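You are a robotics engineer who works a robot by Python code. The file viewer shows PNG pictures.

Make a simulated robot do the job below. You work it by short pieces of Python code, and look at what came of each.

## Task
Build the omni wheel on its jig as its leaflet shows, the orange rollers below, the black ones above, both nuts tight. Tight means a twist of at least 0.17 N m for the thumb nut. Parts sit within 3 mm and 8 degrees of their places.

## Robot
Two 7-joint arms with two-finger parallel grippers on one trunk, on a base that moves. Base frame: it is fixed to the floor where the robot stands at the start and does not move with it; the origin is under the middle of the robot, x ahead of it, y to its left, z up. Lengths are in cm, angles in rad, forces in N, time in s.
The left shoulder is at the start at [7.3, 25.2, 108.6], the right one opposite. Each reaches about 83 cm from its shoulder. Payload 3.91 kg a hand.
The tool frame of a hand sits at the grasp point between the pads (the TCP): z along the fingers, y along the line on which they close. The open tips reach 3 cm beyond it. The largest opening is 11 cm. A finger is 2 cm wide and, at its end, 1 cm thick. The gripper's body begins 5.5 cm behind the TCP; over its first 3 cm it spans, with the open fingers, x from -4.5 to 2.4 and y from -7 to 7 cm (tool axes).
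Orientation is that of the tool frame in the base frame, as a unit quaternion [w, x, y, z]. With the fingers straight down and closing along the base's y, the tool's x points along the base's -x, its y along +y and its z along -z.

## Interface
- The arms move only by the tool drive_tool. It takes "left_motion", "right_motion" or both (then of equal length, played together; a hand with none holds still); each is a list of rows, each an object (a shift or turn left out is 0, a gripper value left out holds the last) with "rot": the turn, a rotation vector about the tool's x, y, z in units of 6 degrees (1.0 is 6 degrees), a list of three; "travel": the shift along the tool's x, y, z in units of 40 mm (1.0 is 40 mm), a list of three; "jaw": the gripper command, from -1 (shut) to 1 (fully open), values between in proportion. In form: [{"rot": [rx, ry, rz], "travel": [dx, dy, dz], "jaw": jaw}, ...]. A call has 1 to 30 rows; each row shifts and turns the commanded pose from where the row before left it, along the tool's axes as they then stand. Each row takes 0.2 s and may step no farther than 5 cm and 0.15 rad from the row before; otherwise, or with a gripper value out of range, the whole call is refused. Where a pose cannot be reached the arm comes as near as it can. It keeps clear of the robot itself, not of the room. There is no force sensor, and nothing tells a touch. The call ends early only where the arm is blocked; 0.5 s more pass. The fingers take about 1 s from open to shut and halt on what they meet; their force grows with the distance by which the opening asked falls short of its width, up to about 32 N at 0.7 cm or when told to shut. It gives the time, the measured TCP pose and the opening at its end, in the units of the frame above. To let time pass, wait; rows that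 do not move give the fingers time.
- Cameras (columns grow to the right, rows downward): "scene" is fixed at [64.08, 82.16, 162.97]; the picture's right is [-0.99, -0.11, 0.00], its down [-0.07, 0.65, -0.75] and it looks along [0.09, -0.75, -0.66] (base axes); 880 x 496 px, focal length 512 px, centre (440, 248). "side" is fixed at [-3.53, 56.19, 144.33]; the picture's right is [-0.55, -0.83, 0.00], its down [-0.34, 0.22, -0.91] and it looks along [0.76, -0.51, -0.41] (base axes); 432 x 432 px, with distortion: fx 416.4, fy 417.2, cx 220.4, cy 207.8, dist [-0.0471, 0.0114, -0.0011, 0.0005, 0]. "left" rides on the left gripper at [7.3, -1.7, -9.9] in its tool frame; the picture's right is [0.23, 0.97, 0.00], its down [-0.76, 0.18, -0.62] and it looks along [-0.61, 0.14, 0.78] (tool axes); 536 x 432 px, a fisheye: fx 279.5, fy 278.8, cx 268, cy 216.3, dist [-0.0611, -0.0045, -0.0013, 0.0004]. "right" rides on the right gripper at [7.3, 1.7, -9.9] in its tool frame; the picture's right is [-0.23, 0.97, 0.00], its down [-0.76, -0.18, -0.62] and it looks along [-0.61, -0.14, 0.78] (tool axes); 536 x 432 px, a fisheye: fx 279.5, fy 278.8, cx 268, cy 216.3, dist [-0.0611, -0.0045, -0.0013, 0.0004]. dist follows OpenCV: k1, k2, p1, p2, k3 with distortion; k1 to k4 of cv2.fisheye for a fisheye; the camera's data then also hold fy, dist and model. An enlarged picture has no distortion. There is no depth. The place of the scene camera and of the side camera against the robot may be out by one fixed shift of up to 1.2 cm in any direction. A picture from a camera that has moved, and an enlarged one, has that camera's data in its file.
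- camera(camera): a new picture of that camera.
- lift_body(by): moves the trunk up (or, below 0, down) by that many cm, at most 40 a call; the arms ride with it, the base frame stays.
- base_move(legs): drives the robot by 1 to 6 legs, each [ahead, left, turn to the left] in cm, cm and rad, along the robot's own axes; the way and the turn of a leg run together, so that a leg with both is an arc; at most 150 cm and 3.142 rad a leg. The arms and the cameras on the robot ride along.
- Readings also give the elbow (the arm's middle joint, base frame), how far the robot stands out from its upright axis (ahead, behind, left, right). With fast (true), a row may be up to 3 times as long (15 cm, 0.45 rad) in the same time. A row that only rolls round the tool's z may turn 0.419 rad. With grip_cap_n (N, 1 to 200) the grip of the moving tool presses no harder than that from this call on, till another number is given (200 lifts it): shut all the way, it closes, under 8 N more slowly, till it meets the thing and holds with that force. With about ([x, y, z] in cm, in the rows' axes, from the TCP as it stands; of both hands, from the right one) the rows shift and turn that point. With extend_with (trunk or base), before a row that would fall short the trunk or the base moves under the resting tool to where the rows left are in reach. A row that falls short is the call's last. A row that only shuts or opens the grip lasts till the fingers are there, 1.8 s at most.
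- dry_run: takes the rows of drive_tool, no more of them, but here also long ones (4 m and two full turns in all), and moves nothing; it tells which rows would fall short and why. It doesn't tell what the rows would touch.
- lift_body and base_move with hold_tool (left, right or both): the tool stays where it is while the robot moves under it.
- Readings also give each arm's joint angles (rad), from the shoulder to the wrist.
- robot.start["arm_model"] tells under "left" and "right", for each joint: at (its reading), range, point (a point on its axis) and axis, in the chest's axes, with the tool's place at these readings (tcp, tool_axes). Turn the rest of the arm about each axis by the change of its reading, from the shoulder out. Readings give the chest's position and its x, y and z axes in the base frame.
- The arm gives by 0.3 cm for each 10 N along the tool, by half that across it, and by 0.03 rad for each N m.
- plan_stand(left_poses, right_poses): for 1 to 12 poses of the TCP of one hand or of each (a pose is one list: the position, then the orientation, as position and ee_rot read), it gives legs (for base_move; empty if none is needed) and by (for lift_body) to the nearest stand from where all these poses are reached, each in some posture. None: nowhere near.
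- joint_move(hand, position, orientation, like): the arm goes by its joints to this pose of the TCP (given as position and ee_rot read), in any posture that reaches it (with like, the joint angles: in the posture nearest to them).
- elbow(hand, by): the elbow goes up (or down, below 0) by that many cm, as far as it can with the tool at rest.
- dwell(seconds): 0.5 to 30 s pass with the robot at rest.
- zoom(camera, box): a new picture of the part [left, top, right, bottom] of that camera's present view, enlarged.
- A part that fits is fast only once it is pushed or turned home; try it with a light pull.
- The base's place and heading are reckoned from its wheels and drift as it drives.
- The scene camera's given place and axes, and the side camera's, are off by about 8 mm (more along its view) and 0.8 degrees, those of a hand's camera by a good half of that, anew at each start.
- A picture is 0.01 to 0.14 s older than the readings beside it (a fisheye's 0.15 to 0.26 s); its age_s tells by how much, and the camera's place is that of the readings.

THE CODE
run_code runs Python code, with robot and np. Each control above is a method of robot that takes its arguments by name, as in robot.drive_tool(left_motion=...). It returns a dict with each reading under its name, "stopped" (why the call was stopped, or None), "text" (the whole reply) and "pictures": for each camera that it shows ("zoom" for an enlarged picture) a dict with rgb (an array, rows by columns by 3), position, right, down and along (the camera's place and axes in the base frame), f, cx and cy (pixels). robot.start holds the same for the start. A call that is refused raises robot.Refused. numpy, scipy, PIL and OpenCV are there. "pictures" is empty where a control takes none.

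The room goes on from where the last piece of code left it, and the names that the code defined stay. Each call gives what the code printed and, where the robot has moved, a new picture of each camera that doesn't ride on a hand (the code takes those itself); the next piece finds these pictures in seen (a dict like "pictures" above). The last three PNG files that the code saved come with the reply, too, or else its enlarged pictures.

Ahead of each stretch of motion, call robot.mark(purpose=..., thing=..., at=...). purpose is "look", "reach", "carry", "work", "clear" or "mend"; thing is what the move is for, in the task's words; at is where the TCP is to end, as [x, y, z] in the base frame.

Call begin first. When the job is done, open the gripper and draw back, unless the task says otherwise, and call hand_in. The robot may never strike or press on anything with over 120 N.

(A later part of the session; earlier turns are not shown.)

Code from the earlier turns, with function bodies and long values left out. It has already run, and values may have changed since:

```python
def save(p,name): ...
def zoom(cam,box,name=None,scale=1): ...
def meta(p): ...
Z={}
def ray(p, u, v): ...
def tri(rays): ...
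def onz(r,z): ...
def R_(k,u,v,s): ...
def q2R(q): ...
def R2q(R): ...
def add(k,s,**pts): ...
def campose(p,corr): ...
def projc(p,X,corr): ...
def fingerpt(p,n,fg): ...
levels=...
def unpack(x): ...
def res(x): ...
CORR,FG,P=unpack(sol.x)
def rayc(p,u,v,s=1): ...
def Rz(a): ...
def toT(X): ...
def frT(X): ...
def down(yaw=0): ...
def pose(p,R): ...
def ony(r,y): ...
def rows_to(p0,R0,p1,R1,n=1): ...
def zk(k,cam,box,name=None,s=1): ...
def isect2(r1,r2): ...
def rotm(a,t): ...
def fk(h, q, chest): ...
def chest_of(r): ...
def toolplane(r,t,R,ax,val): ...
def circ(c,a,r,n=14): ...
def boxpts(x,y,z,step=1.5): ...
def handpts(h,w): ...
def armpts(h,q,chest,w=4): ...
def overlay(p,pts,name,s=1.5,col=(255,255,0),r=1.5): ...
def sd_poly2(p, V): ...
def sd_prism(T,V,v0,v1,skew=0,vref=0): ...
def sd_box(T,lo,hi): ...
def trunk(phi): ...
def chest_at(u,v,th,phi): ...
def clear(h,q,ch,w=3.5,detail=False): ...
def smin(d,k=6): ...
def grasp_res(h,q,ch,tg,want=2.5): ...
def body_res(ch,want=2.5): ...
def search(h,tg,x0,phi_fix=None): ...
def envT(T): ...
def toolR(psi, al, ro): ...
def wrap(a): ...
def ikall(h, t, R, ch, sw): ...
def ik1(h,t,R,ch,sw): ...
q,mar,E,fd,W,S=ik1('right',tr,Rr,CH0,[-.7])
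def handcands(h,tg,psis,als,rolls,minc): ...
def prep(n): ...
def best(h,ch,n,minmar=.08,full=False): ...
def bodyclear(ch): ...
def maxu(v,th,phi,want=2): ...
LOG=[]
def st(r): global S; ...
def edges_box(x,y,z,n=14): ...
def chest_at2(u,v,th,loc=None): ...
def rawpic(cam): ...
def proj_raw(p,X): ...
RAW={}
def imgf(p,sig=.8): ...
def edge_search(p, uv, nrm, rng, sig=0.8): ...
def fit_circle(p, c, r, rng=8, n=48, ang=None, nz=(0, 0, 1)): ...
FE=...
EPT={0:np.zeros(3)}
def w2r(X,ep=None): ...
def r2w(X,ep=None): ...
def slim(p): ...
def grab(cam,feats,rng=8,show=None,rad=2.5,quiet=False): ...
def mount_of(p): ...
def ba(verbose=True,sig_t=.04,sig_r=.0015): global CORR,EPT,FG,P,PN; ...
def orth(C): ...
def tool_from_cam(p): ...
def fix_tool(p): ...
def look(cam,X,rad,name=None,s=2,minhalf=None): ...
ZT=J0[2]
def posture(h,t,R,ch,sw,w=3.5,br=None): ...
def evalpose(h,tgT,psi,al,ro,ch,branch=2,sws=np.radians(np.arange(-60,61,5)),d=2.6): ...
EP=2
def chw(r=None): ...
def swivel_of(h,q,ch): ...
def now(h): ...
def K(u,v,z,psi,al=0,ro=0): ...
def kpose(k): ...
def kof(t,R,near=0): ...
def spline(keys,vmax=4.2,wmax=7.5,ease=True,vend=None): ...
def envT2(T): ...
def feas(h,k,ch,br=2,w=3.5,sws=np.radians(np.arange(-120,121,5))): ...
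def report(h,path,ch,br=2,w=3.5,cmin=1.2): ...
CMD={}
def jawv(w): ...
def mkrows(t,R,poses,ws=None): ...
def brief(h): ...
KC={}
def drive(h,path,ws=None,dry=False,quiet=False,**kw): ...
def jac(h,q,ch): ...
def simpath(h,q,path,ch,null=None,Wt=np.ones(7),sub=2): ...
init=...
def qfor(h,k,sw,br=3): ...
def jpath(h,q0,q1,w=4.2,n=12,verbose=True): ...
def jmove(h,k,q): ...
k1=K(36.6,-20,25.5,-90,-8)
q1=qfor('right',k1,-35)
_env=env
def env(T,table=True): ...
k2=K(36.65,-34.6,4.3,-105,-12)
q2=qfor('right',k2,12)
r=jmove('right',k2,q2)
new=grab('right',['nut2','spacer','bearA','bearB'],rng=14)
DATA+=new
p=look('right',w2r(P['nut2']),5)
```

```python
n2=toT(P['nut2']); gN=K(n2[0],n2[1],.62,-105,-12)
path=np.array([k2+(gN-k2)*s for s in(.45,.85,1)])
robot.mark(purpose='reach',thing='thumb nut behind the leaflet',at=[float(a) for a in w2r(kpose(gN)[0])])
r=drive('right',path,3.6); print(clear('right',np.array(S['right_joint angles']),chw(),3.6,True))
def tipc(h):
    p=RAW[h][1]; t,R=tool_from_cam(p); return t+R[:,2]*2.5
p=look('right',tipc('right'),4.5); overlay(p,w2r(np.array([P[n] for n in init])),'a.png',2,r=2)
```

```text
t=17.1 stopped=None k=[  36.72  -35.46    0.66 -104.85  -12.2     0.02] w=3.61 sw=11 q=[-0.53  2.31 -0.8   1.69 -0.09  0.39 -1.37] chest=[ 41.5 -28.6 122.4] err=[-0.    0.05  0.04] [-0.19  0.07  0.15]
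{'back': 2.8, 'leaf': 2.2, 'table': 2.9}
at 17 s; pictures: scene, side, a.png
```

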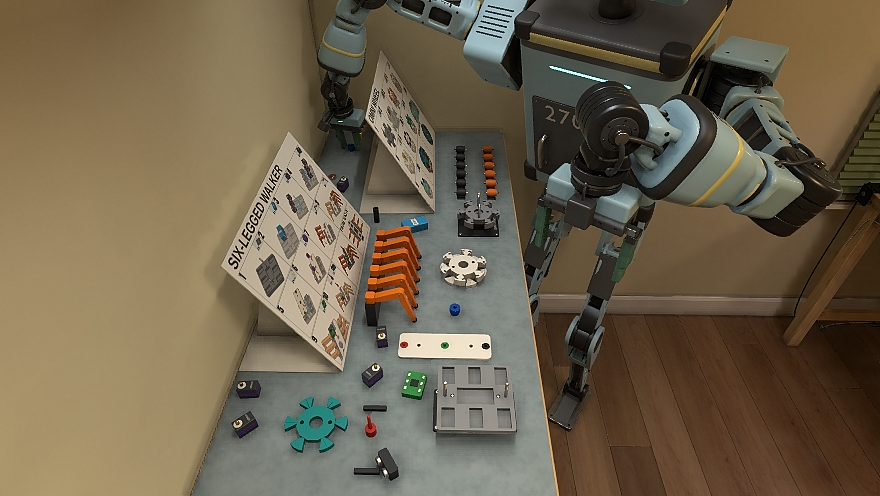

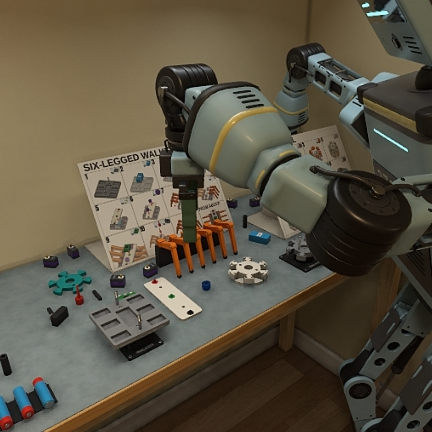

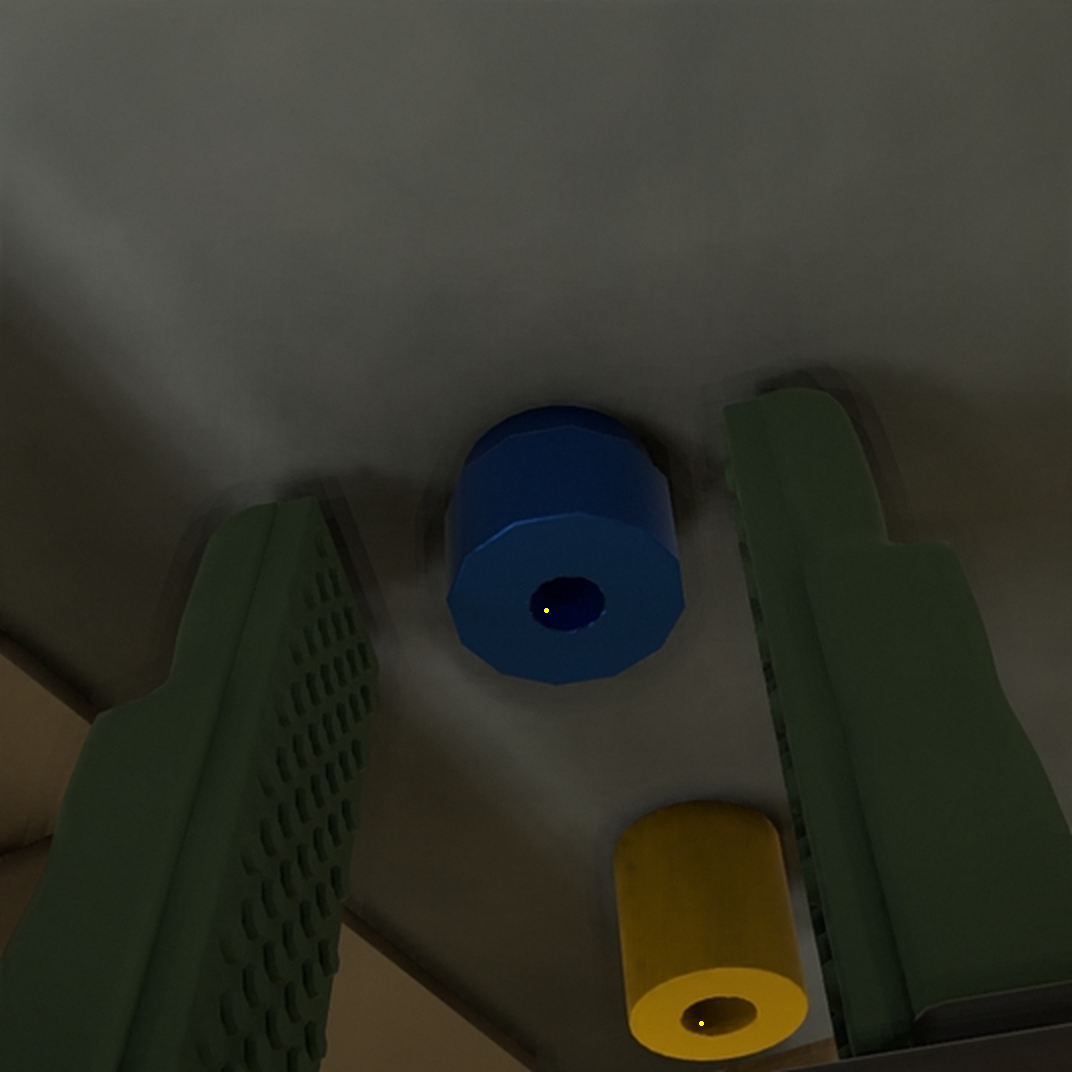

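```python
Q=simpath('right',LOG[-2]['right_joint angles'],path,chw()); print('minnorm',Q[-1].round(2),np.degrees(swivel_of('right',Q[-1],chw())))
def grip(h,w=0,cap=None,n=1):
    kw={} if cap is None else dict(grip_cap_n=cap)
    r=st(robot.drive_tool(**{h+'_motion':[dict(jaw=jawv(w))]*n},**kw)); brief(h); return r
robot.mark(purpose='reach',thing='thumb nut behind the leaflet',at=[float(a) for a in w2r(kpose(gN)[0])])
grip('right',0,15)
p=look('right',tipc('right'),4.5,'a.png',2)
sN=K(7.5,8.0,.66,-20,-12)
keys=[gN,K(36.7,-34.6,4.5,-105,-12),K(37,-25,21.5,-95,-10),K(33,-12,30.5,-65,-5),K(22,0,29,-35,-5),K(11,7,12,-20,-12),K(8,8,3.5,-20,-12),sN]
path=spline(keys); report('right',path,chw(),br=3); drive('right',path[:30],dry=True)
```

```text
minnorm [-0.53  2.31 -0.8   1.68 -0.08  0.4  -1.38] 10.629895250505754
t=18.6 stopped=None k=[  36.72  -35.45    0.65 -104.85  -12.2     0.01] w=2.1 sw=11 q=[-0.53  2.31 -0.8   1.69 -0.09  0.39 -1.37] chest=[ 41.5 -28.6 122.4] err=[0.   0.06 0.03] [-0.19  0.06  0.15]
[  36.7  -35.1    2.5 -105.   -12.     0. ] hand 2.6 sw -29.999999999999996 29.999999999999996  clear only [-30.  60.] [-0.34  2.26 -0.82  1.71 -0.49  0.46 -1.06]
[  36.7  -34.     6.3 -104.9  -12.     0. ] hand 2.6 sw -35.0 20.0  clear only [-35.  75.] [-0.18  2.3  -0.86  1.76 -0.59  0.55 -0.98]
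[  36.8  -32.5   10.  -103.8  -11.8    0. ] hand 2.7 sw -35.0 10.0  clear only [-35.  90.] [-0.06  2.35 -0.86  1.8  -0.67  0.64 -0.92]
[  36.8  -30.6   13.6 -102.   -11.4    0. ] hand 2.7 sw -40.0 0.0  clear only [-40.  95.] [ 0.11  2.35 -0.83  1.82 -0.82  0.79 -0.82]
[ 36.9 -28.5  17.  -99.5 -10.9   0. ] hand 2.8 sw -45.0 -10.0  clear only [-45. 105.] [ 0.19  2.38 -0.77  1.83 -0.85  0.89 -0.81]
[ 37.  -26.1  20.2 -96.5 -10.3   0. ] hand 3.0 sw -50.0 -20.0  clear only [-50. 110.] [ 0.31  2.34 -0.68  1.83 -0.94  1.05 -0.75]
[ 36.9 -23.4  23.2 -92.4  -9.4   0. ] hand 3.4 sw -55.0 -25.0  clear only [-55. 115.] [ 0.35  2.34 -0.58  1.83 -0.95  1.15 -0.76]
[ 36.3 -20.6  25.9 -86.3  -8.1   0. ] hand 4.2 sw -59.99999999999999 -29.999999999999996  clear only [-60. 120.] [ 0.38  2.33 -0.47  1.83 -0.96  1.24 -0.8 ]
[ 35.4 -17.7  28.2 -79.3  -6.6   0. ] hand 5.0 sw -65.0 -35.0  clear only [-115.  120.] [ 0.4   2.31 -0.36  1.84 -0.97  1.31 -0.84]
[ 34.3 -14.9  29.8 -72.2  -5.5   0. ] hand 5.9 sw -95.0 -35.0  clear only [-115.  120.] [ 0.44  2.13 -0.16  1.85 -1.1   1.51 -0.79]
[ 33.  -12.   30.5 -65.1  -5.    0. ] hand 5.5 sw -95.0 -40.0  clear only [-120.  120.] [ 0.36  2.14 -0.04  1.86 -1.08  1.51 -0.84]
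[ 31.2  -9.1  30.4 -57.9  -5.    0. ] hand 4.5 sw -95.0 -40.0  clear only [-120.  120.] [ 0.26  2.14  0.09  1.9  -1.08  1.5  -0.87]
[ 28.8  -6.3  30.2 -50.8  -5.    0. ] hand 3.6 sw -95.0 -40.0  clear only [-120.  120.] [ 0.17  2.15  0.22  1.95 -1.08  1.49 -0.88]
[ 26.1  -3.5  29.8 -43.6  -5.    0. ] hand 3.4 sw -100.0 -40.0  clear only [-120.  120.] [ 0.01  2.09  0.47  2.01 -1.12  1.54 -0.84]
[ 23.1  -0.9  29.3 -37.1  -5.    0. ] hand 4.3 sw -100.0 -40.0  clear only [-115.  120.] [-0.13  2.12  0.63  2.05 -1.13  1.53 -0.82]
[ 20.2   1.4  28.  -31.7  -5.4   0. ] hand 6.7 sw -95.0 -40.0  clear only [-115.  120.] [-0.19  2.21  0.67  2.1  -1.11  1.44 -0.81]
[ 17.8   3.1  25.3 -27.7  -6.9   0. ] hand 7.9 sw -95.0 -45.0  clear only [-110.  120.] [-0.43  2.19  0.91  2.16 -1.23  1.49 -0.71]
[ 15.8   4.4  22.1 -24.5  -8.6   0. ] hand 8.6 sw -90.0 -45.0  clear only [-105.  120.] [-0.49  2.28  0.88  2.2  -1.28  1.39 -0.66]
[ 14.1   5.5  18.7 -22.2 -10.3   0. ] hand 9.1 sw -85.0 -50.0  clear only [-100.  120.] [-0.63  2.33  0.94  2.24 -1.39  1.37 -0.56]
[ 12.5   6.3  15.2 -20.6 -11.5   0. ] hand 9.5 sw -80.0 -55.0  clear only [-95. 120.] [-0.75  2.4   0.97  2.25 -1.5   1.35 -0.47]
[ 10.8   7.1  11.7 -20.  -12.    0. ] hand 9.8 sw -75.0 -59.99999999999999  clear only [-90. 120.] [-0.86  2.46  0.98  2.24 -1.59  1.32 -0.38]
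[  9.3   7.7   8.  -20.  -12.    0. ] hand 10.0 sw -70.0 -65.0  clear only [-85. 120.] [-0.97  2.52  0.97  2.22 -1.68  1.29 -0.3 ]
[  8.2   8.    4.2 -20.  -12.    0. ] hand 9.9 NONE [-80. 120.]
[  7.7   8.    1.7 -20.  -12.    0. ] hand 9.6 NONE [-75. 120.]
[  7.5   8.    0.7 -20.  -12.    0. ] hand 9.5 NONE [-70. 120.]
right hand would fall short: row 24, 25 (row 24: joint 1, 2 at its end (1 is at the shoulder); short by 0.6 cm and 0.0 rad; another posture of the arm reaches the last pose; with extend_with the robot looks for a place from which the rows are in reach)
at 19 s; pictures: scene, side, a.png
```

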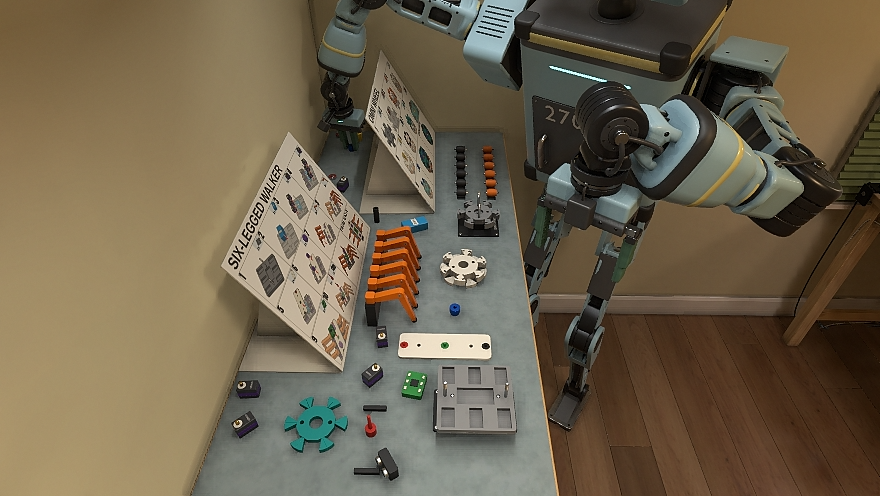

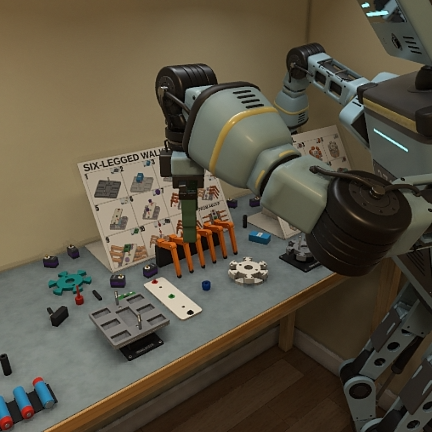

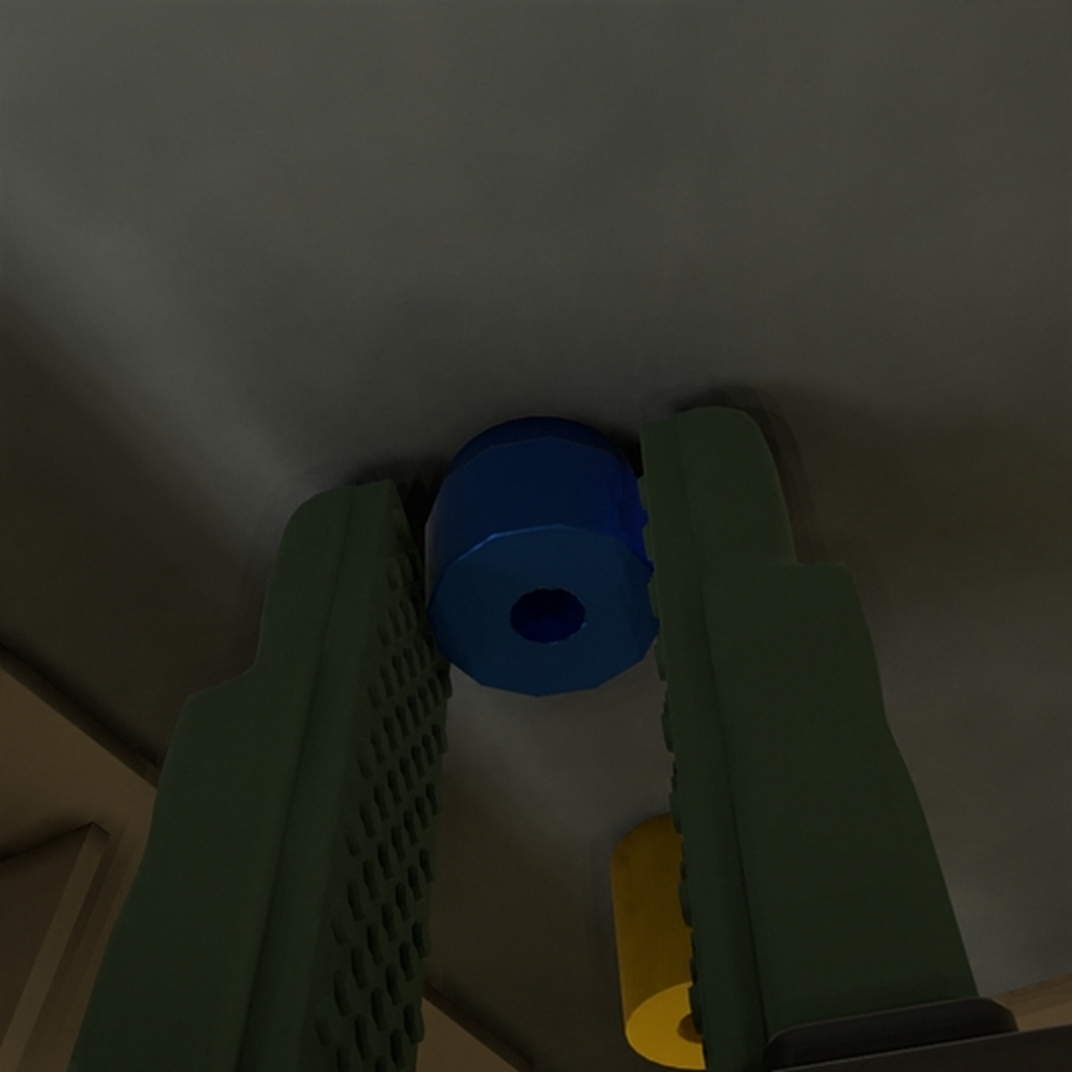

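```python
ch=chw()
for n,px in dict(a=(356,628),b=(420,640),c=(355,745),d=(410,752)).items(): pass
# battery and leg feet from the scene picture
for n,px in dict(batt1=(977,658,1.7),batt2=(1002,697,1.7),batt3=(834,692,1.7)).items(): pass
zk('t1','scene',[360,195,470,260],'a.png',1.5)
print('      ',*[f'{u:11d}' for u in range(-7,12,3)])
for v in(24,21,18,15,12,9,6,3,0,-3,-6,-9,-38,-41):
    row=[]
    for u in range(-7,12,3):
        bs=(-9,0,0)
        for psi in range(-150,121,15):
            q,mar,cf,c,sw=feas('right',K(u,v,.6,psi,-12),ch,3)
            m=np.where((cf>2)&(c>1.5),mar,-9); i=m.argmax()
            if m[i]>bs[0]: bs=(m[i],psi,sw[i])
        row.append(f'{bs[0]:5.2f}/{bs[1]:4d} ')
    print(f'{v:5d} ',*row)
```

```text
-7          -4          -1           2           5           8          11
   24  -0.33/ 120  -0.28/ 120  -0.24/ 120  -0.18/ 120  -0.16/ 120  -0.11/ 120  -0.10/ 120 
   21  -0.29/ 105  -0.24/ 120  -0.18/ 120  -0.14/ 120  -0.09/ 120  -0.07/ 120  -0.03/ 105 
   18  -0.24/ 120  -0.19/ 120  -0.15/ 120  -0.08/ 120  -0.06/ 120  -0.01/ 105  -0.00/ 105 
   15  -0.22/ 120  -0.16/ 105  -0.09/ 120  -0.06/ 120   0.00/ 120   0.02/ 120   0.07/ 105 
   12  -0.18/ 120  -0.12/ 120  -0.07/ 120   0.00/ 120   0.03/ 120   0.09/ 120   0.10/  90 
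    9  -0.18/-150  -0.08/ 120  -0.02/ 120   0.01/ 120   0.09/ 120   0.11/ 120   0.14/  90 
    6  -0.15/ 120  -0.08/ 120   0.00/ 120   0.08/ 120   0.11/ 120   0.18/ 120   0.21/  90 
    3  -0.13/-150  -0.03/ 120   0.03/ 120   0.07/ 120   0.11/ 120   0.16/ 120   0.17/ 105 
    0  -0.08/-150  -0.02/-150   0.03/-150   0.10/-150   0.14/-150   0.17/-135   0.13/ -90 
   -3  -0.10/-150  -0.01/-150   0.06/-150   0.10/-135   0.16/-135   0.09/ -45  -9.00/   0 
   -6  -0.07/-150  -0.02/-120   0.00/-120   0.04/-120   0.08/-120  -0.07/   0  -9.00/   0 
   -9  -9.00/   0  -9.00/   0  -0.07/-105  -0.03/-120   0.01/-120  -9.00/   0  -9.00/   0 
  -38  -1.82/  15  -1.97/  30  -2.09/  30  -0.03/  45  -0.01/  45  -0.04/  15  -9.00/   0 
  -41  -1.83/ -15  -1.94/ -15  -0.06/-150  -0.01/-150  -0.03/-120   0.01/   0  -9.00/   0
at 19 s; pictures: a.png
```

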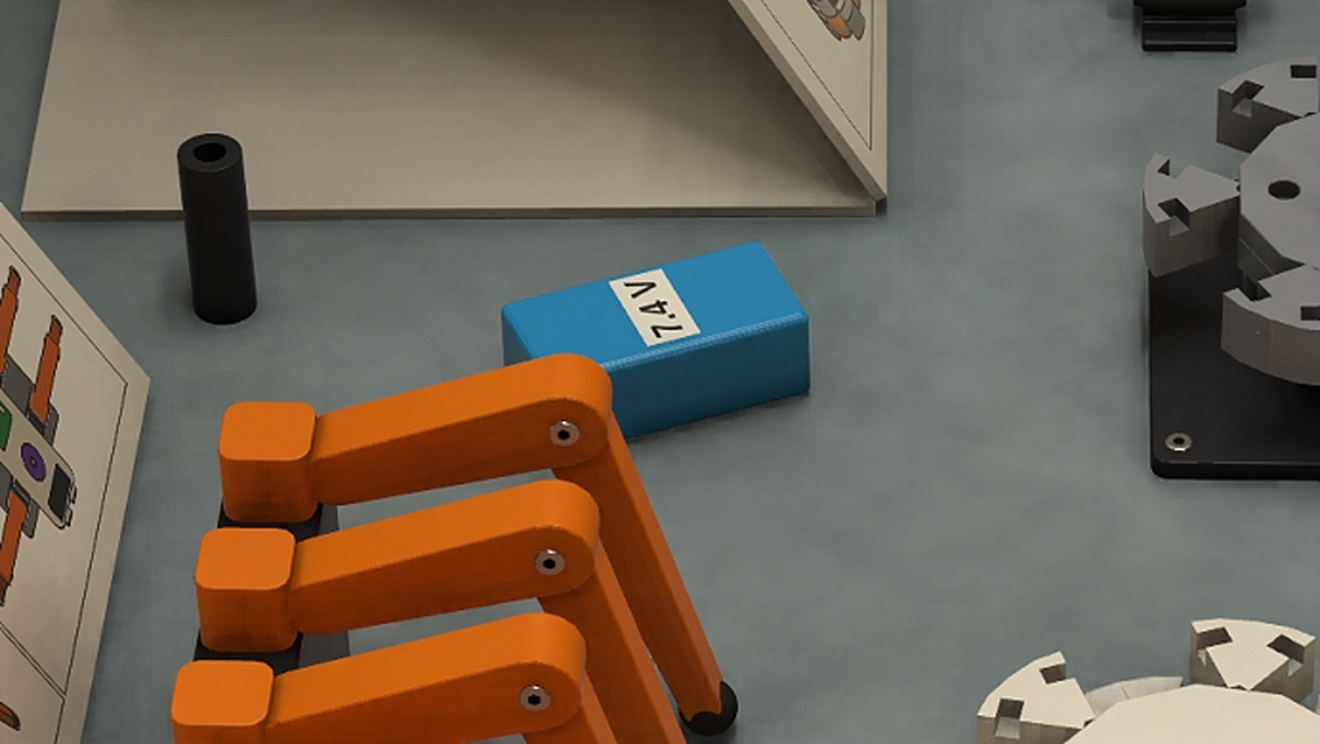

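```python
for px,z in(((808,318),1.9),((758,243),1.9),((503,306),1.9),((808,392),0),((715,708),.5),((225,305),0)): print(toT(onz(rayc('t1',*px,1.5),ZT+z)))
_env2=env
def env(T,table=True):
    D=_env2(T,table)
    D['legs']=np.minimum.reduce([sd_box(T,(13,9.5,0),(25,33,3.5)),sd_box(T,(14.5,9.5,0),(25,33,9.5)),sd_box(T,(12.3,0,0),(19,5.5,2)),sd_box(T,(24,-2.5,0),(26.5,0,4.6))])
    rr=np.hypot(T[:,0],T[:,1]); cyl=lambda rr,z,r,h: np.hypot(np.maximum(rr-r,0),np.maximum(z-h,0))+np.minimum(np.maximum(rr-r,z-h),0)
    D['jig']=np.minimum.reduce([sd_box(T,(-5,-5,0),(5,5,.5)),cyl(rr,T[:,2],5.25,3.85),sd_box(T,(-.4,-2.7,0),(.4,2.7,8.3)),cyl(np.hypot(T[:,0]-3.9,T[:,1]-17.3),T[:,2],5.25,2.3)])
    return D
def handclear(h,k,w):
    t,R=kpose(k); body,tips=handpts(h,w); D=env(toT(np.vstack([body,tips])@R.T+t),False); kk=min(D,key=lambda a:D[a].min()); return kk,round(D[kk].min(),1)
for (u,v,al) in((9,8.3,-12),(8.8,3.8,-12),(8.8,3.8,-20),(8.6,-.7,-20),(9.5,12,-12)):
    for psi in(0,20,40,60,75,90):
        k=K(u,v,.6,psi,al); q,mar,cf,c,sw=feas('right',k,ch,3,sws=np.radians(np.arange(-100,0,2.))); m=np.where(cf>2,mar,-9); i=m.argmax()
        print(u,v,al,psi,round(m[i],2),round(sw[i]),round(cf[i],1),handclear('right',k,3.1),q[i].round(2))
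```

```text
[12.283  2.247  1.9  ]
[13.455 -0.354  1.9  ]
[18.771  1.939  1.9  ]
[12.311  2.379  0.   ]
[13.762 13.098  0.5  ]
[25.108 -0.441  0.   ]
9 8.3 -12 0 -0.01 -66 3.9 ('jig', np.float64(1.7)) [-1.16  2.56  0.92  2.17 -1.96  1.22 -0.54]
9 8.3 -12 20 0.03 -64 4.2 ('legs', np.float64(1.7)) [-1.13  2.53  0.87  2.22 -2.04  1.15 -0.83]
9 8.3 -12 40 0.06 -62 4.5 ('legs', np.float64(1.7)) [-1.09  2.5   0.82  2.25 -2.11  1.06 -1.14]
9 8.3 -12 60 0.1 -60 3.9 ('legs', np.float64(1.5)) [-1.05  2.47  0.77  2.27 -2.14  0.96 -1.49]
9 8.3 -12 75 0.11 -58 3.5 ('legs', np.float64(1.1)) [-1.02  2.45  0.72  2.26 -2.14  0.87 -1.77]
9 8.3 -12 90 0.14 -58 2.9 ('legs', np.float64(0.6)) [-1.01  2.42  0.71  2.25 -2.09  0.8  -2.1 ]
8.8 3.8 -12 0 0.06 -62 4.6 ('jig', np.float64(1.8)) [-1.09  2.51  0.8   2.31 -2.04  1.18 -0.44]
8.8 3.8 -12 20 0.08 -60 4.8 ('legs', np.float64(1.7)) [-1.06  2.49  0.74  2.36 -2.14  1.12 -0.73]
8.8 3.8 -12 40 0.11 -58 4.5 ('legs', np.float64(1.1)) [-1.03  2.45  0.69  2.38 -2.22  1.04 -1.04]
8.8 3.8 -12 60 0.12 -58 3.7 ('legs', np.float64(0.8)) [-1.01  2.39  0.66  2.39 -2.27  0.96 -1.42]
8.8 3.8 -12 75 0.12 -58 3.2 ('legs', np.float64(0.8)) [-1.    2.35  0.65  2.39 -2.26  0.9  -1.72]
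8.8 3.8 -12 90 0.14 -58 2.6 ('jig', np.float64(0.8)) [-0.99  2.31  0.64  2.37 -2.22  0.83 -2.05]
8.8 3.8 -20 0 -0.02 -64 4.1 ('jig', np.float64(1.2)) [-1.15  2.58  0.83  2.33 -2.12  1.35 -0.32]
8.8 3.8 -20 20 0.02 -62 4.0 ('jig', np.float64(1.5)) [-1.13  2.54  0.77  2.4  -2.28  1.29 -0.58]
8.8 3.8 -20 40 0.07 -58 4.4 ('jig', np.float64(1.1)) [-1.07  2.49  0.67  2.45 -2.44  1.17 -0.86]
8.8 3.8 -20 60 0.05 -60 3.2 ('jig', np.float64(0.8)) [-1.08  2.35  0.66  2.47 -2.53  1.07 -1.28]
8.8 3.8 -20 75 0.06 -62 2.3 ('jig', np.float64(0.6)) [-1.09  2.24  0.68  2.46 -2.53  0.96 -1.64]
8.8 3.8 -20 90 0.09 -56 2.1 ('legs', np.float64(0.7)) [-0.98  2.26  0.55  2.43 -2.51  0.77 -1.89]
8.6 -0.7 -20 0 0.02 -60 4.4 ('jig', np.float64(1.0)) [-1.11  2.55  0.71  2.46 -2.21  1.34 -0.21]
8.6 -0.7 -20 20 -0.01 -62 2.9 ('jig', np.float64(0.6)) [-1.14  2.45  0.7   2.52 -2.4   1.35 -0.53]
8.6 -0.7 -20 40 -0.05 -60 2.5 ('jig', np.float64(-0.1)) [-1.12  2.36  0.62  2.56 -2.57  1.26 -0.87]
8.6 -0.7 -20 60 -0.06 -60 2.0 ('jig', np.float64(-0.3)) [-1.09  2.22  0.58  2.57 -2.66  1.12 -1.3 ]
8.6 -0.7 -20 75 -0.04 -60 2.1 ('jig', np.float64(0.1)) [-1.06  2.12  0.55  2.56 -2.66  0.98 -1.64]
8.6 -0.7 -20 90 -0.01 -54 2.2 ('jig', np.float64(0.2)) [-0.92  2.14  0.41  2.52 -2.64  0.79 -1.89]
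9.5 12 -12 0 -0.04 -68 4.0 ('jig', np.float64(-0.1)) [-1.2   2.6   0.99  2.05 -1.9   1.23 -0.62]
9.5 12 -12 20 -0.02 -66 4.1 ('jig', np.float64(-0.4)) [-1.16  2.58  0.95  2.1  -1.98  1.16 -0.91]
9.5 12 -12 40 0.01 -64 4.3 ('jig', np.float64(-0.1)) [-1.13  2.55  0.9   2.13 -2.03  1.06 -1.23]
9.5 12 -12 60 0.05 -62 4.3 ('jig', np.float64(-0.2)) [-1.1   2.52  0.85  2.15 -2.05  0.96 -1.58]
9.5 12 -12 75 0.06 -60 3.8 ('jig', np.float64(-0.2)) [-1.06  2.5   0.8   2.15 -2.03  0.87 -1.86]
9.5 12 -12 90 0.09 -60 3.1 ('legs', np.float64(-0.5)) [-1.06  2.48  0.8   2.13 -1.99  0.81 -2.19]
at 19 s; pictures: none, as the robot has not moved
```

```python
spots={'A':(4.6,8.4),'B':(9.3,8.6),'C':(8.7,4.0),'D':(8.5,-.6)}
for nm,(u,v) in spots.items():
    for al in(-12,-20):
        out=[]
        for psi in range(0,136,15):
            k=K(u,v,.6,psi,al); t,R=kpose(k); q,mar,cf,c,sw=feas('right',k,ch,3,sws=np.radians(np.arange(-100,0,2.))); m=np.where(cf>2,mar,-9); i=m.argmax()
            T=toT(np.vstack(handpts('right',3.1))@R.T+t); oc=min((np.hypot(np.maximum(np.hypot(T[:,0]-a,T[:,1]-b)-1.1,0),np.maximum(T[:,2]-2.3,0))).min() for n2,(a,b) in spots.items() if n2!=nm and n2!='D')
            out.append(f"{psi}:{m[i]:.2f}/{handclear('right',k,3.1)[1]}/{oc:.1f}")
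        print(nm,al,*out)
```

```text
A -12 0:-0.08/0.1/2.5 15:-0.07/0.7/2.2 30:-0.04/0.7/2.0 45:-0.01/1.2/1.5 60:0.01/1.6/1.0 75:0.03/2.0/0.9 90:0.06/1.6/1.0 105:0.08/0.2/0.7 120:0.10/0.8/0.5 135:0.05/0.9/0.7
A -20 0:-0.16/0.1/2.6 15:-0.14/0.6/2.2 30:-0.09/0.7/2.1 45:-0.05/1.2/1.5 60:-0.01/1.3/1.0 75:0.04/0.7/0.9 90:0.08/0.7/1.0 105:0.11/-0.1/0.6 120:0.14/0.7/0.3 135:0.08/0.8/0.4
B -12 0:-0.01/1.6/0.8 15:0.02/1.6/0.5 30:0.04/1.6/0.6 45:0.06/1.6/0.9 60:0.10/1.4/0.5 75:0.11/1.2/0.6 90:0.14/0.3/0.9 105:0.14/-0.2/0.9 120:0.13/-0.3/0.9 135:-0.09/-0.7/0.6
B -20 0:-0.06/1.3/0.7 15:-0.03/1.5/0.3 30:0.00/1.2/0.3 45:0.04/0.2/0.5 60:0.09/0.2/0.3 75:0.13/0.9/0.4 90:0.16/0.9/0.9 105:0.15/-0.0/0.9 120:0.06/-0.2/0.8 135:-0.05/-0.6/0.3
C -12 0:0.05/1.7/1.0 15:0.06/2.0/0.8 30:0.09/1.5/1.1 45:0.12/1.1/1.6 60:0.12/0.9/2.0 75:0.13/0.9/2.3 90:0.14/0.8/2.6 105:0.17/0.8/2.2 120:0.20/0.8/1.6 135:0.04/-0.6/1.1
C -20 0:-0.02/1.1/1.0 15:-0.00/1.6/0.8 30:0.04/1.2/1.1 45:0.06/1.0/1.7 60:0.05/0.7/2.2 75:0.06/0.6/2.3 90:0.09/0.7/2.7 105:0.13/0.6/2.3 120:0.13/0.3/1.7 135:0.02/-1.7/1.1
D -12 0:0.07/1.5/0.9 15:0.04/1.2/0.8 30:0.02/0.5/0.9 45:0.01/-0.1/1.4 60:0.01/-0.3/2.0 75:0.01/-0.0/2.5 90:0.03/0.1/2.8 105:0.06/0.1/2.3 120:0.09/0.5/1.8 135:0.12/-0.3/1.2
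D -20 0:0.01/1.0/0.9 15:0.01/0.6/0.8 30:-0.03/0.2/0.9 45:-0.05/-0.3/1.4 60:-0.06/-0.4/2.1 75:-0.04/-0.0/2.5 90:-0.01/0.1/2.8 105:0.03/-0.1/2.4 120:0.09/0.5/1.8 135:0.10/-1.9/1.2
at 19 s; pictures: none, as the robot has not moved
```

```python
kl=K(36.7,-35.0,3.0,-105,-12); ql=simpath('right',S['right_joint angles'],[kl],chw())[-1]
for kx,sw in((K(34,-14,29.5,-65,-8),-42),(K(35,-16,28.5,-70,-8),-40),(K(33,-12,30,-55,-8),-45),(K(35.5,-15,29,-60,-8),-42)):
    qx=qfor('right',kx,sw); print(kx,qx,jpath('right',ql,qx,2.2,n=20,verbose=False))
kx=K(34,-14,29.5,-65,-8); qx=qfor('right',kx,-42); jpath('right',ql,qx,2.2,n=8)
sN=K(9.3,8.6,.66,65,-12)
keys=[kx,K(22,0,29.5,-15,-6),K(10.5,7.5,13,50,-10),K(9.3,8.6,3.5,65,-12),sN]
path=spline(keys); report('right',path,chw(),br=3); print([handclear('right',k,2.2) for k in path[-10:]])
```

```text
[ 34.  -14.   29.5 -65.   -8.    0. ] [ 0.296  2.431 -0.279  1.873 -0.883  1.235 -1.039] 2.5870067580745797
[ 35.  -16.   28.5 -70.   -8.    0. ] [ 0.3    2.437 -0.358  1.857 -0.871  1.202 -1.022] 2.5088357841377373
[ 33. -12.  30. -55.  -8.   0.] [ 0.294  2.404 -0.196  1.901 -0.921  1.259 -1.122] 1.907618533211704
[ 35.5 -15.   29.  -60.   -8.    0. ] [ 0.295  2.415 -0.313  1.843 -0.899  1.217 -1.163] 2.5183311960209522
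0.0 [  36.7  -35.     3.  -105.   -12.    -0. ] back 2.6 sw 10
0.12 [ 36.2 -29.7   4.5 -99.9  -7.6   4.6] back 2.6 sw 2
0.25 [ 35.6 -25.1   6.9 -94.6  -4.1   7.7] back 2.8 sw -6
0.38 [ 35.1 -21.3   9.8 -88.9  -1.5   9.5] back 3.0 sw -13
0.5 [ 34.6 -18.4  13.2 -83.2  -0.2   9.9] back 3.2 sw -20
0.62 [ 34.3 -16.3  16.9 -77.6  -0.1   9. ] leaf 2.8 sw -26
0.75 [ 34.1 -14.9  20.9 -72.4  -1.5   7. ] leaf 4.2 sw -32
0.88 [ 34.  -14.2  25.1 -68.1  -4.1   3.9] leaf 4.7 sw -37
1.0 [ 34.  -14.   29.5 -65.   -8.   -0. ] leaf 5.9 sw -42
[ 33.1 -12.8  29.5 -61.6  -7.7   0. ] hand 4.8 sw -95.0 -35.0  clear only [-115.  120.] [ 0.36  2.13 -0.05  1.9  -1.14  1.51 -0.87]
[ 31.2 -10.4  29.5 -54.5  -7.2   0. ] hand 3.7 sw -95.0 -40.0  clear only [-115.  120.] [ 0.3   2.13  0.04  1.95 -1.13  1.5  -0.91]
[ 29.4  -8.1  29.5 -47.3  -6.8   0. ] hand 3.0 sw -95.0 -40.0  clear only [-115.  120.] [ 0.23  2.14  0.15  1.99 -1.12  1.48 -0.95]
[ 27.6  -5.9  29.5 -40.1  -6.5   0. ] hand 2.9 sw -95.0 -40.0  clear only [-115.  120.] [ 0.16  2.14  0.25  2.02 -1.11  1.47 -0.99]
[ 25.9  -3.9  29.5 -32.9  -6.2   0. ] hand 3.1 sw -100.0 -40.0  clear only [-115.  120.] [ 0.03  2.09  0.45  2.04 -1.15  1.53 -1.  ]
[ 24.3  -2.1  29.5 -25.8  -6.1   0. ] hand 3.4 sw -100.0 -40.0  clear only [-115.  120.] [-0.05  2.1   0.55  2.06 -1.15  1.52 -1.06]
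[ 22.7  -0.6  29.5 -18.6  -6.    0. ] hand 4.4 sw -100.0 -40.0  clear only [-120.  120.] [-0.12  2.12  0.64  2.08 -1.15  1.51 -1.12]
[ 21.3   0.6  29.4 -11.4  -6.    0. ] hand 5.4 sw -100.0 -40.0  clear only [-115.  120.] [-0.17  2.14  0.72  2.1  -1.15  1.5  -1.18]
[19.8  1.7 28.9 -4.2 -6.2  0. ] hand 6.5 sw -100.0 -40.0  clear only [-115.  120.] [-0.23  2.15  0.78  2.13 -1.16  1.49 -1.24]
[18.3  2.7 27.8  3.  -6.4  0. ] hand 7.4 sw -95.0 -45.0  clear only [-115.  120.] [-0.3   2.16  0.84  2.17 -1.19  1.46 -1.29]
[16.9  3.6 26.3 10.2 -6.8  0. ] hand 8.1 sw -95.0 -45.0  clear only [-110.  120.] [-0.37  2.18  0.9   2.21 -1.23  1.43 -1.34]
[15.5  4.4 24.5 17.3 -7.2  0. ] hand 8.8 sw -90.0 -45.0  clear only [-110.  120.] [-0.35  2.24  0.82  2.25 -1.25  1.32 -1.41]
[14.2  5.1 22.4 24.5 -7.8  0. ] hand 9.4 sw -90.0 -45.0  clear only [-105.  120.] [-0.43  2.25  0.86  2.28 -1.32  1.28 -1.45]
[13.   5.9 20.  31.6 -8.4  0. ] hand 9.9 sw -85.0 -45.0  clear only [-100.  120.] [-0.52  2.27  0.89  2.32 -1.41  1.23 -1.49]
[11.9  6.5 17.4 38.8 -9.   0. ] hand 10.1 sw -85.0 -45.0  clear only [-95. 120.] [-0.61  2.3   0.9   2.34 -1.51  1.19 -1.52]
[10.9  7.2 14.6 46.  -9.6  0. ] hand 10.2 sw -80.0 -50.0  clear only [-95. 120.] [-0.7   2.32  0.91  2.36 -1.62  1.15 -1.57]
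[ 10.2   7.7  11.7  53.1 -10.3   0. ] hand 9.5 sw -80.0 -50.0  clear only [-90. 120.] [-0.79  2.34  0.9   2.36 -1.74  1.11 -1.62]
[  9.6   8.3   8.2  60.2 -11.3   0. ] hand 8.4 sw -75.0 -50.0  clear only [-85. 120.] [-0.82  2.41  0.79  2.34 -1.87  0.98 -1.64]
[  9.3   8.6   4.2  64.8 -12.    0. ] hand 7.5 sw -70.0 -55.0  clear only [-75. 120.] [-0.94  2.44  0.77  2.3  -2.02  0.95 -1.64]
[  9.3   8.6   1.7  65.  -12.    0. ] hand 6.9 sw -65.0 -55.0  clear only [-70. 120.] [-1.02  2.45  0.77  2.27 -2.1   0.94 -1.62]
[  9.3   8.6   0.7  65.  -12.    0. ] hand 6.7 sw -59.99999999999999 -55.0  clear only [-70. 120.] [-0.99  2.51  0.68  2.25 -2.14  0.86 -1.55]
[('leaf', np.float64(9.3)), ('leaf', np.float64(10.0)), ('leaf', np.float64(10.3)), ('legs', np.float64(8.6)), ('legs', np.float64(6.2)), ('legs', np.float64(3.8)), ('legs', np.float64(2.9)), ('legs', np.float64(1.9)), ('legs', np.float64(1.7)), ('legs', np.float64(1.6))]
at 19 s; pictures: none, as the robot has not moved
```

```python
def mark(purpose,thing,k): robot.mark(purpose=purpose,thing=thing,at=[round(float(a),1) for a in w2r(kpose(k)[0])])
mark('carry','thumb nut',sN)
drive('right',[gN+(kl-gN)*.4,kl])
jmove('right',kx,qx)
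assert 2.0<S['right_width']<2.25
keys=[kx,K(22,0,30,-15,-6),K(10.5,7.5,13,50,-10),K(9.3,8.6,3.5,65,-12),sN]
path=spline(keys); r=drive('right',path,dry=True); assert 'every row' in r['text']
drive('right',path)
print(clear('right',np.array(S['right_joint angles']),chw(),2.2,True))
p=look('right',tipc('right'),7,'a.png',2); look('scene',frT([9,8,3]),9,'b.png',1.5)
```

```text
t=19.5 stopped=None k=[  36.72  -35.04    3.09 -104.83  -12.23    0.01] w=2.1 sw=10 q=[-0.47  2.36 -0.84  1.72 -0.1   0.42 -1.37] chest=[ 41.5 -28.6 122.4] err=[ 0.02 -0.03  0.09] [-0.22  0.07  0.17]
t=22.3 stopped=None k=[ 34.   -13.97  29.46 -65.29  -8.04   0.02] w=2.1 sw=-48 q=[ 0.34  2.35 -0.23  1.88 -0.96  1.31 -0.98] chest=[ 41.6 -28.5 122.3] err=[ 0.01  0.03 -0.04] [-0.04  0.01 -0.3 ]
dq [ 0.041 -0.082  0.049  0.003 -0.077  0.077  0.063]
every row is in reach
t=26.7 stopped=None k=[  9.41   8.67   0.62  65.07 -11.96   0.23] w=2.1 sw=-57 q=[-0.99  2.5   0.71  2.26 -2.13  0.89 -1.57] chest=[ 41.8 -28.5 122.1] err=[ 0.1   0.08 -0.04] [-0.13 -0.19  0.02]
{'leaf': 4.4, 'legs': 1.4, 'jig': 2.2, 'table': 2.8}
at 27 s; pictures: scene, side, a.png, b.png
```

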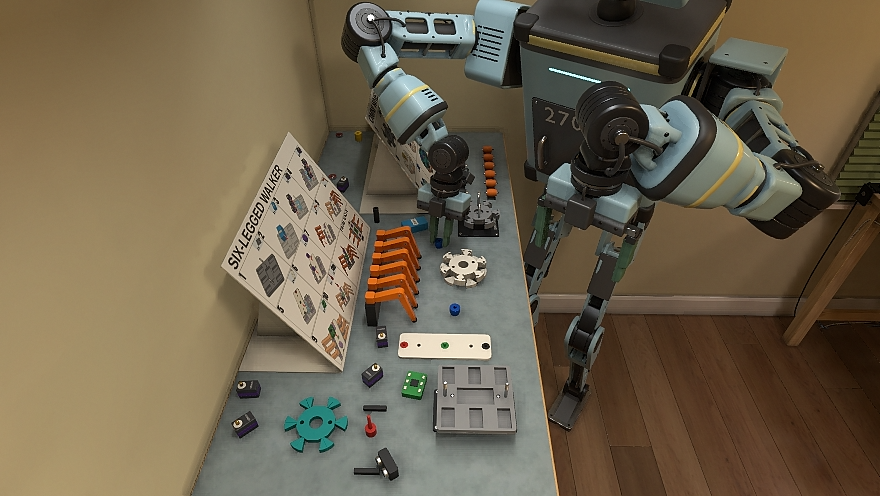

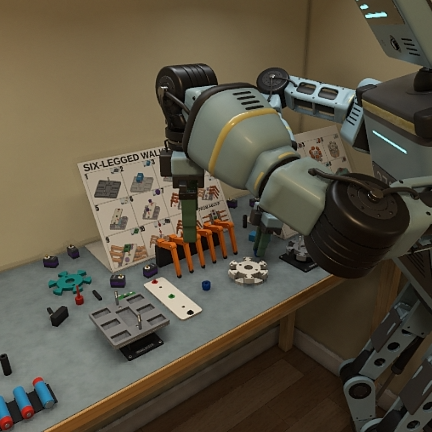

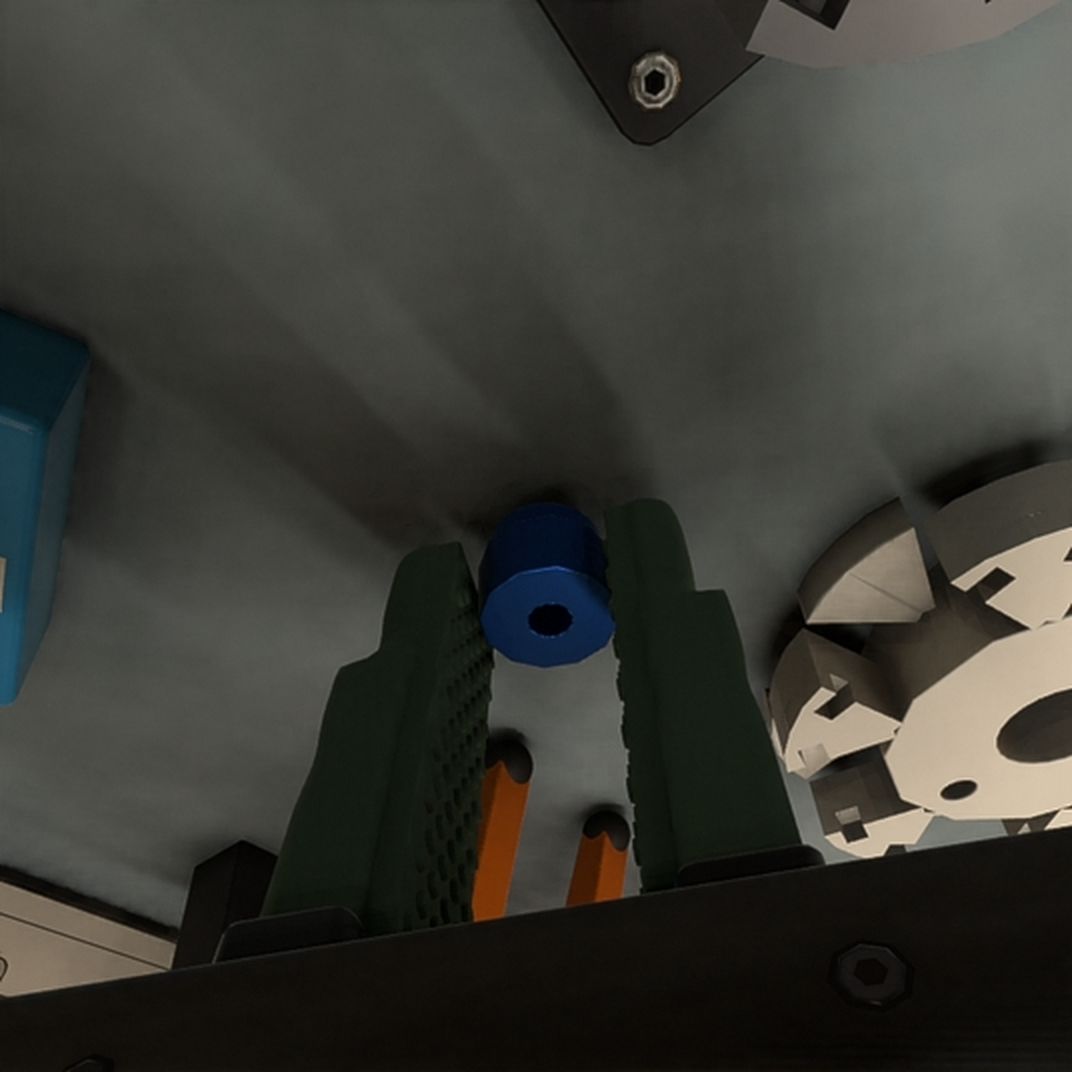

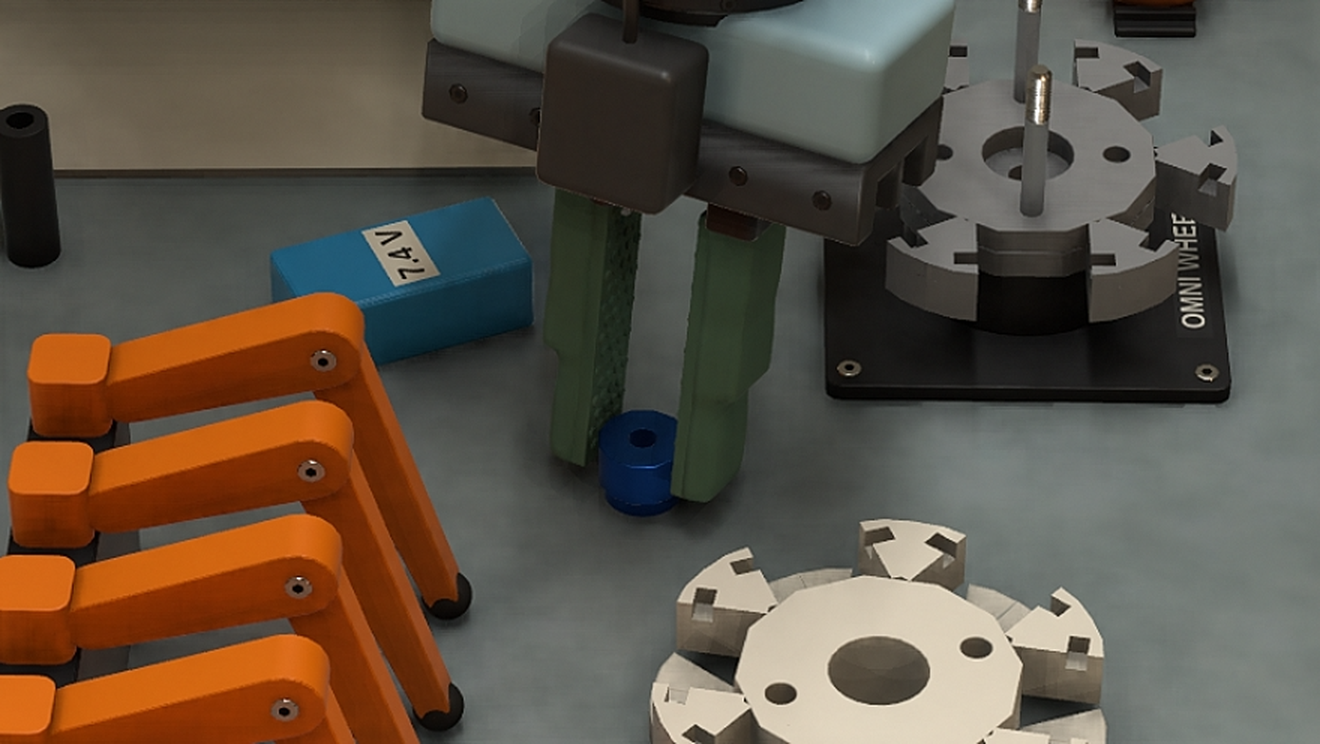

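```python
new=grab('right',['scrFL','wc','whF','whN','ctr','holeF'],rng=14); DATA+=new; ba(False,sig_t=.09); print(CORR['right'],EPT[2])
sp=toT(P['spacer']); print(sp)
ch=chw()
for psi in(-130,-120,-110,-100):
    for al in(-5,-8,-12,-16,-20):
        k=K(sp[0],sp[1],.9,psi,al); q,mar,cf,c,sw=feas('right',k,ch,3,sws=np.radians(np.arange(-40,50,2.))); ok=(mar>.1)&(cf>1.2)
        if ok.any() and c>1.2: i=np.where(ok,cf,-9).argmax(); print(psi,al,round(c,1),sw[ok][[0,-1]].round(),cf[i].round(1),sw[i].round(),q[i].round(2))
```

```text
right scrFL [ 6.6 13.8] 0.258 0.83 0.1 False 718
right wc [ 2.7 15.1] 1.158 1.06 0.0 False 1268
right whF [-3.3 11.1] 0.352 0.99 0.0 False 1396
right whN [ 9.1 10.6] 0.345 0.77 0.0 False 1083
right ctr [  7.5 -11.1] 1.139 1.04 0.0 False 471
right holeF [3.4 2.1] 0.327 0.81 0.0 False 531
[ 0.126 -0.019  0.491 -0.003  0.011  0.007] [0.106 0.065 0.006]
[ 35.414 -41.742   2.316]
-120 -5 1.6 [ 8. 48.] 1.5 32.0 [-0.68  2.31 -1.04  1.65  0.89  0.59 -2.09]
-120 -8 1.7 [-4. 48.] 1.9 32.0 [-0.7   2.33 -1.01  1.64  0.8   0.57 -1.99]
-120 -12 1.4 [-14.  48.] 2.4 26.0 [-0.64  2.31 -0.97  1.63  0.49  0.51 -1.72]
-110 -5 1.4 [16. 46.] 1.3 32.0 [-0.68  2.32 -1.04  1.67  0.92  0.57 -2.29]
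-110 -8 1.6 [ 6. 48.] 1.6 32.0 [-0.7   2.34 -1.01  1.67  0.84  0.54 -2.2 ]
-110 -12 1.7 [-4. 46.] 1.9 30.0 [-0.69  2.35 -0.98  1.66  0.66  0.49 -2.02]
-110 -16 1.7 [-12.  42.] 2.2 24.0 [-0.64  2.33 -0.93  1.66  0.3   0.43 -1.69]
-110 -20 1.8 [-16.  40.] 2.4 20.0 [-0.61  2.31 -0.88  1.65 -0.03  0.44 -1.38]
-100 -8 1.5 [20. 40.] 1.3 30.0 [-0.66  2.33 -1.02  1.69  0.84  0.49 -2.39]
-100 -12 1.6 [10. 44.] 1.4 28.0 [-0.66  2.34 -0.98  1.7   0.67  0.42 -2.21]
-100 -16 1.7 [ 6. 40.] 1.5 28.0 [-0.68  2.37 -0.94  1.7   0.52  0.38 -2.04]
-100 -20 1.8 [ 2. 36.] 1.6 26.0 [-0.68  2.38 -0.9   1.7   0.24  0.35 -1.76]
at 27 s; pictures: 224_zoom.png, 225_zoom.png, 226_zoom.png
```

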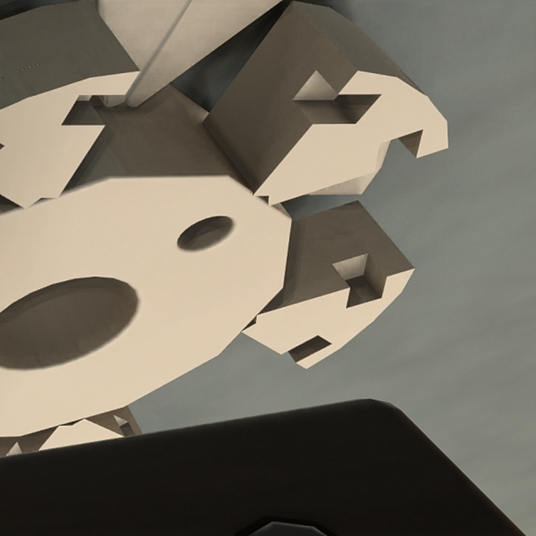

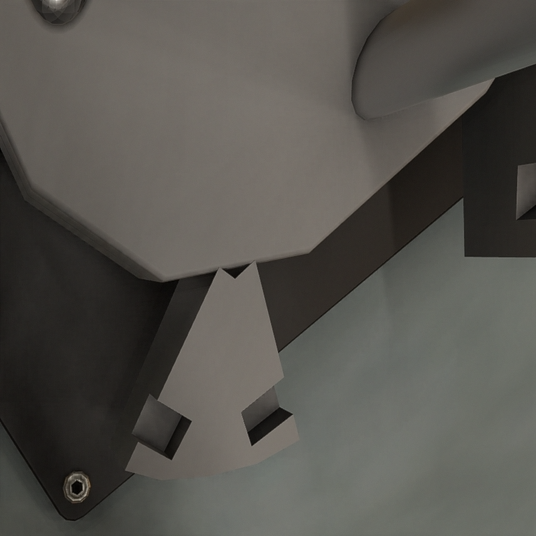

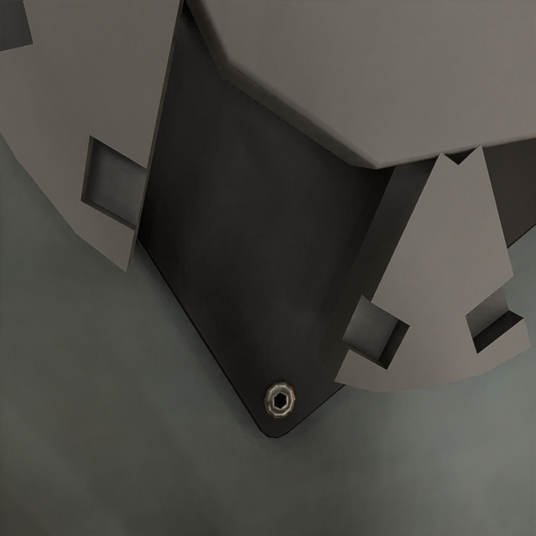

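```python
allp=np.array([P[n] for n in FE if n not in('nut2',)])
p=look('right',tipc('right')+[0,0,0],8); overlay(p,w2r(allp),'a.png',2,r=3)
print(tool_from_cam(RAW['right'][1])[0],S['right_position'],fk('right',S['right_joint angles'],chest_of(S))[2],w2r(CMD['right'][0]))
zk('t1','scene',[420,170,520,290]); overlay('t1',allp,'b.png',1.5,r=2)
```

```text
[76.058 -8.51  88.674] [76.07, -8.37, 88.72] [76.169 -8.484 88.717] [75.972 -8.528 88.739]
at 27 s; pictures: a.png, b.png
```

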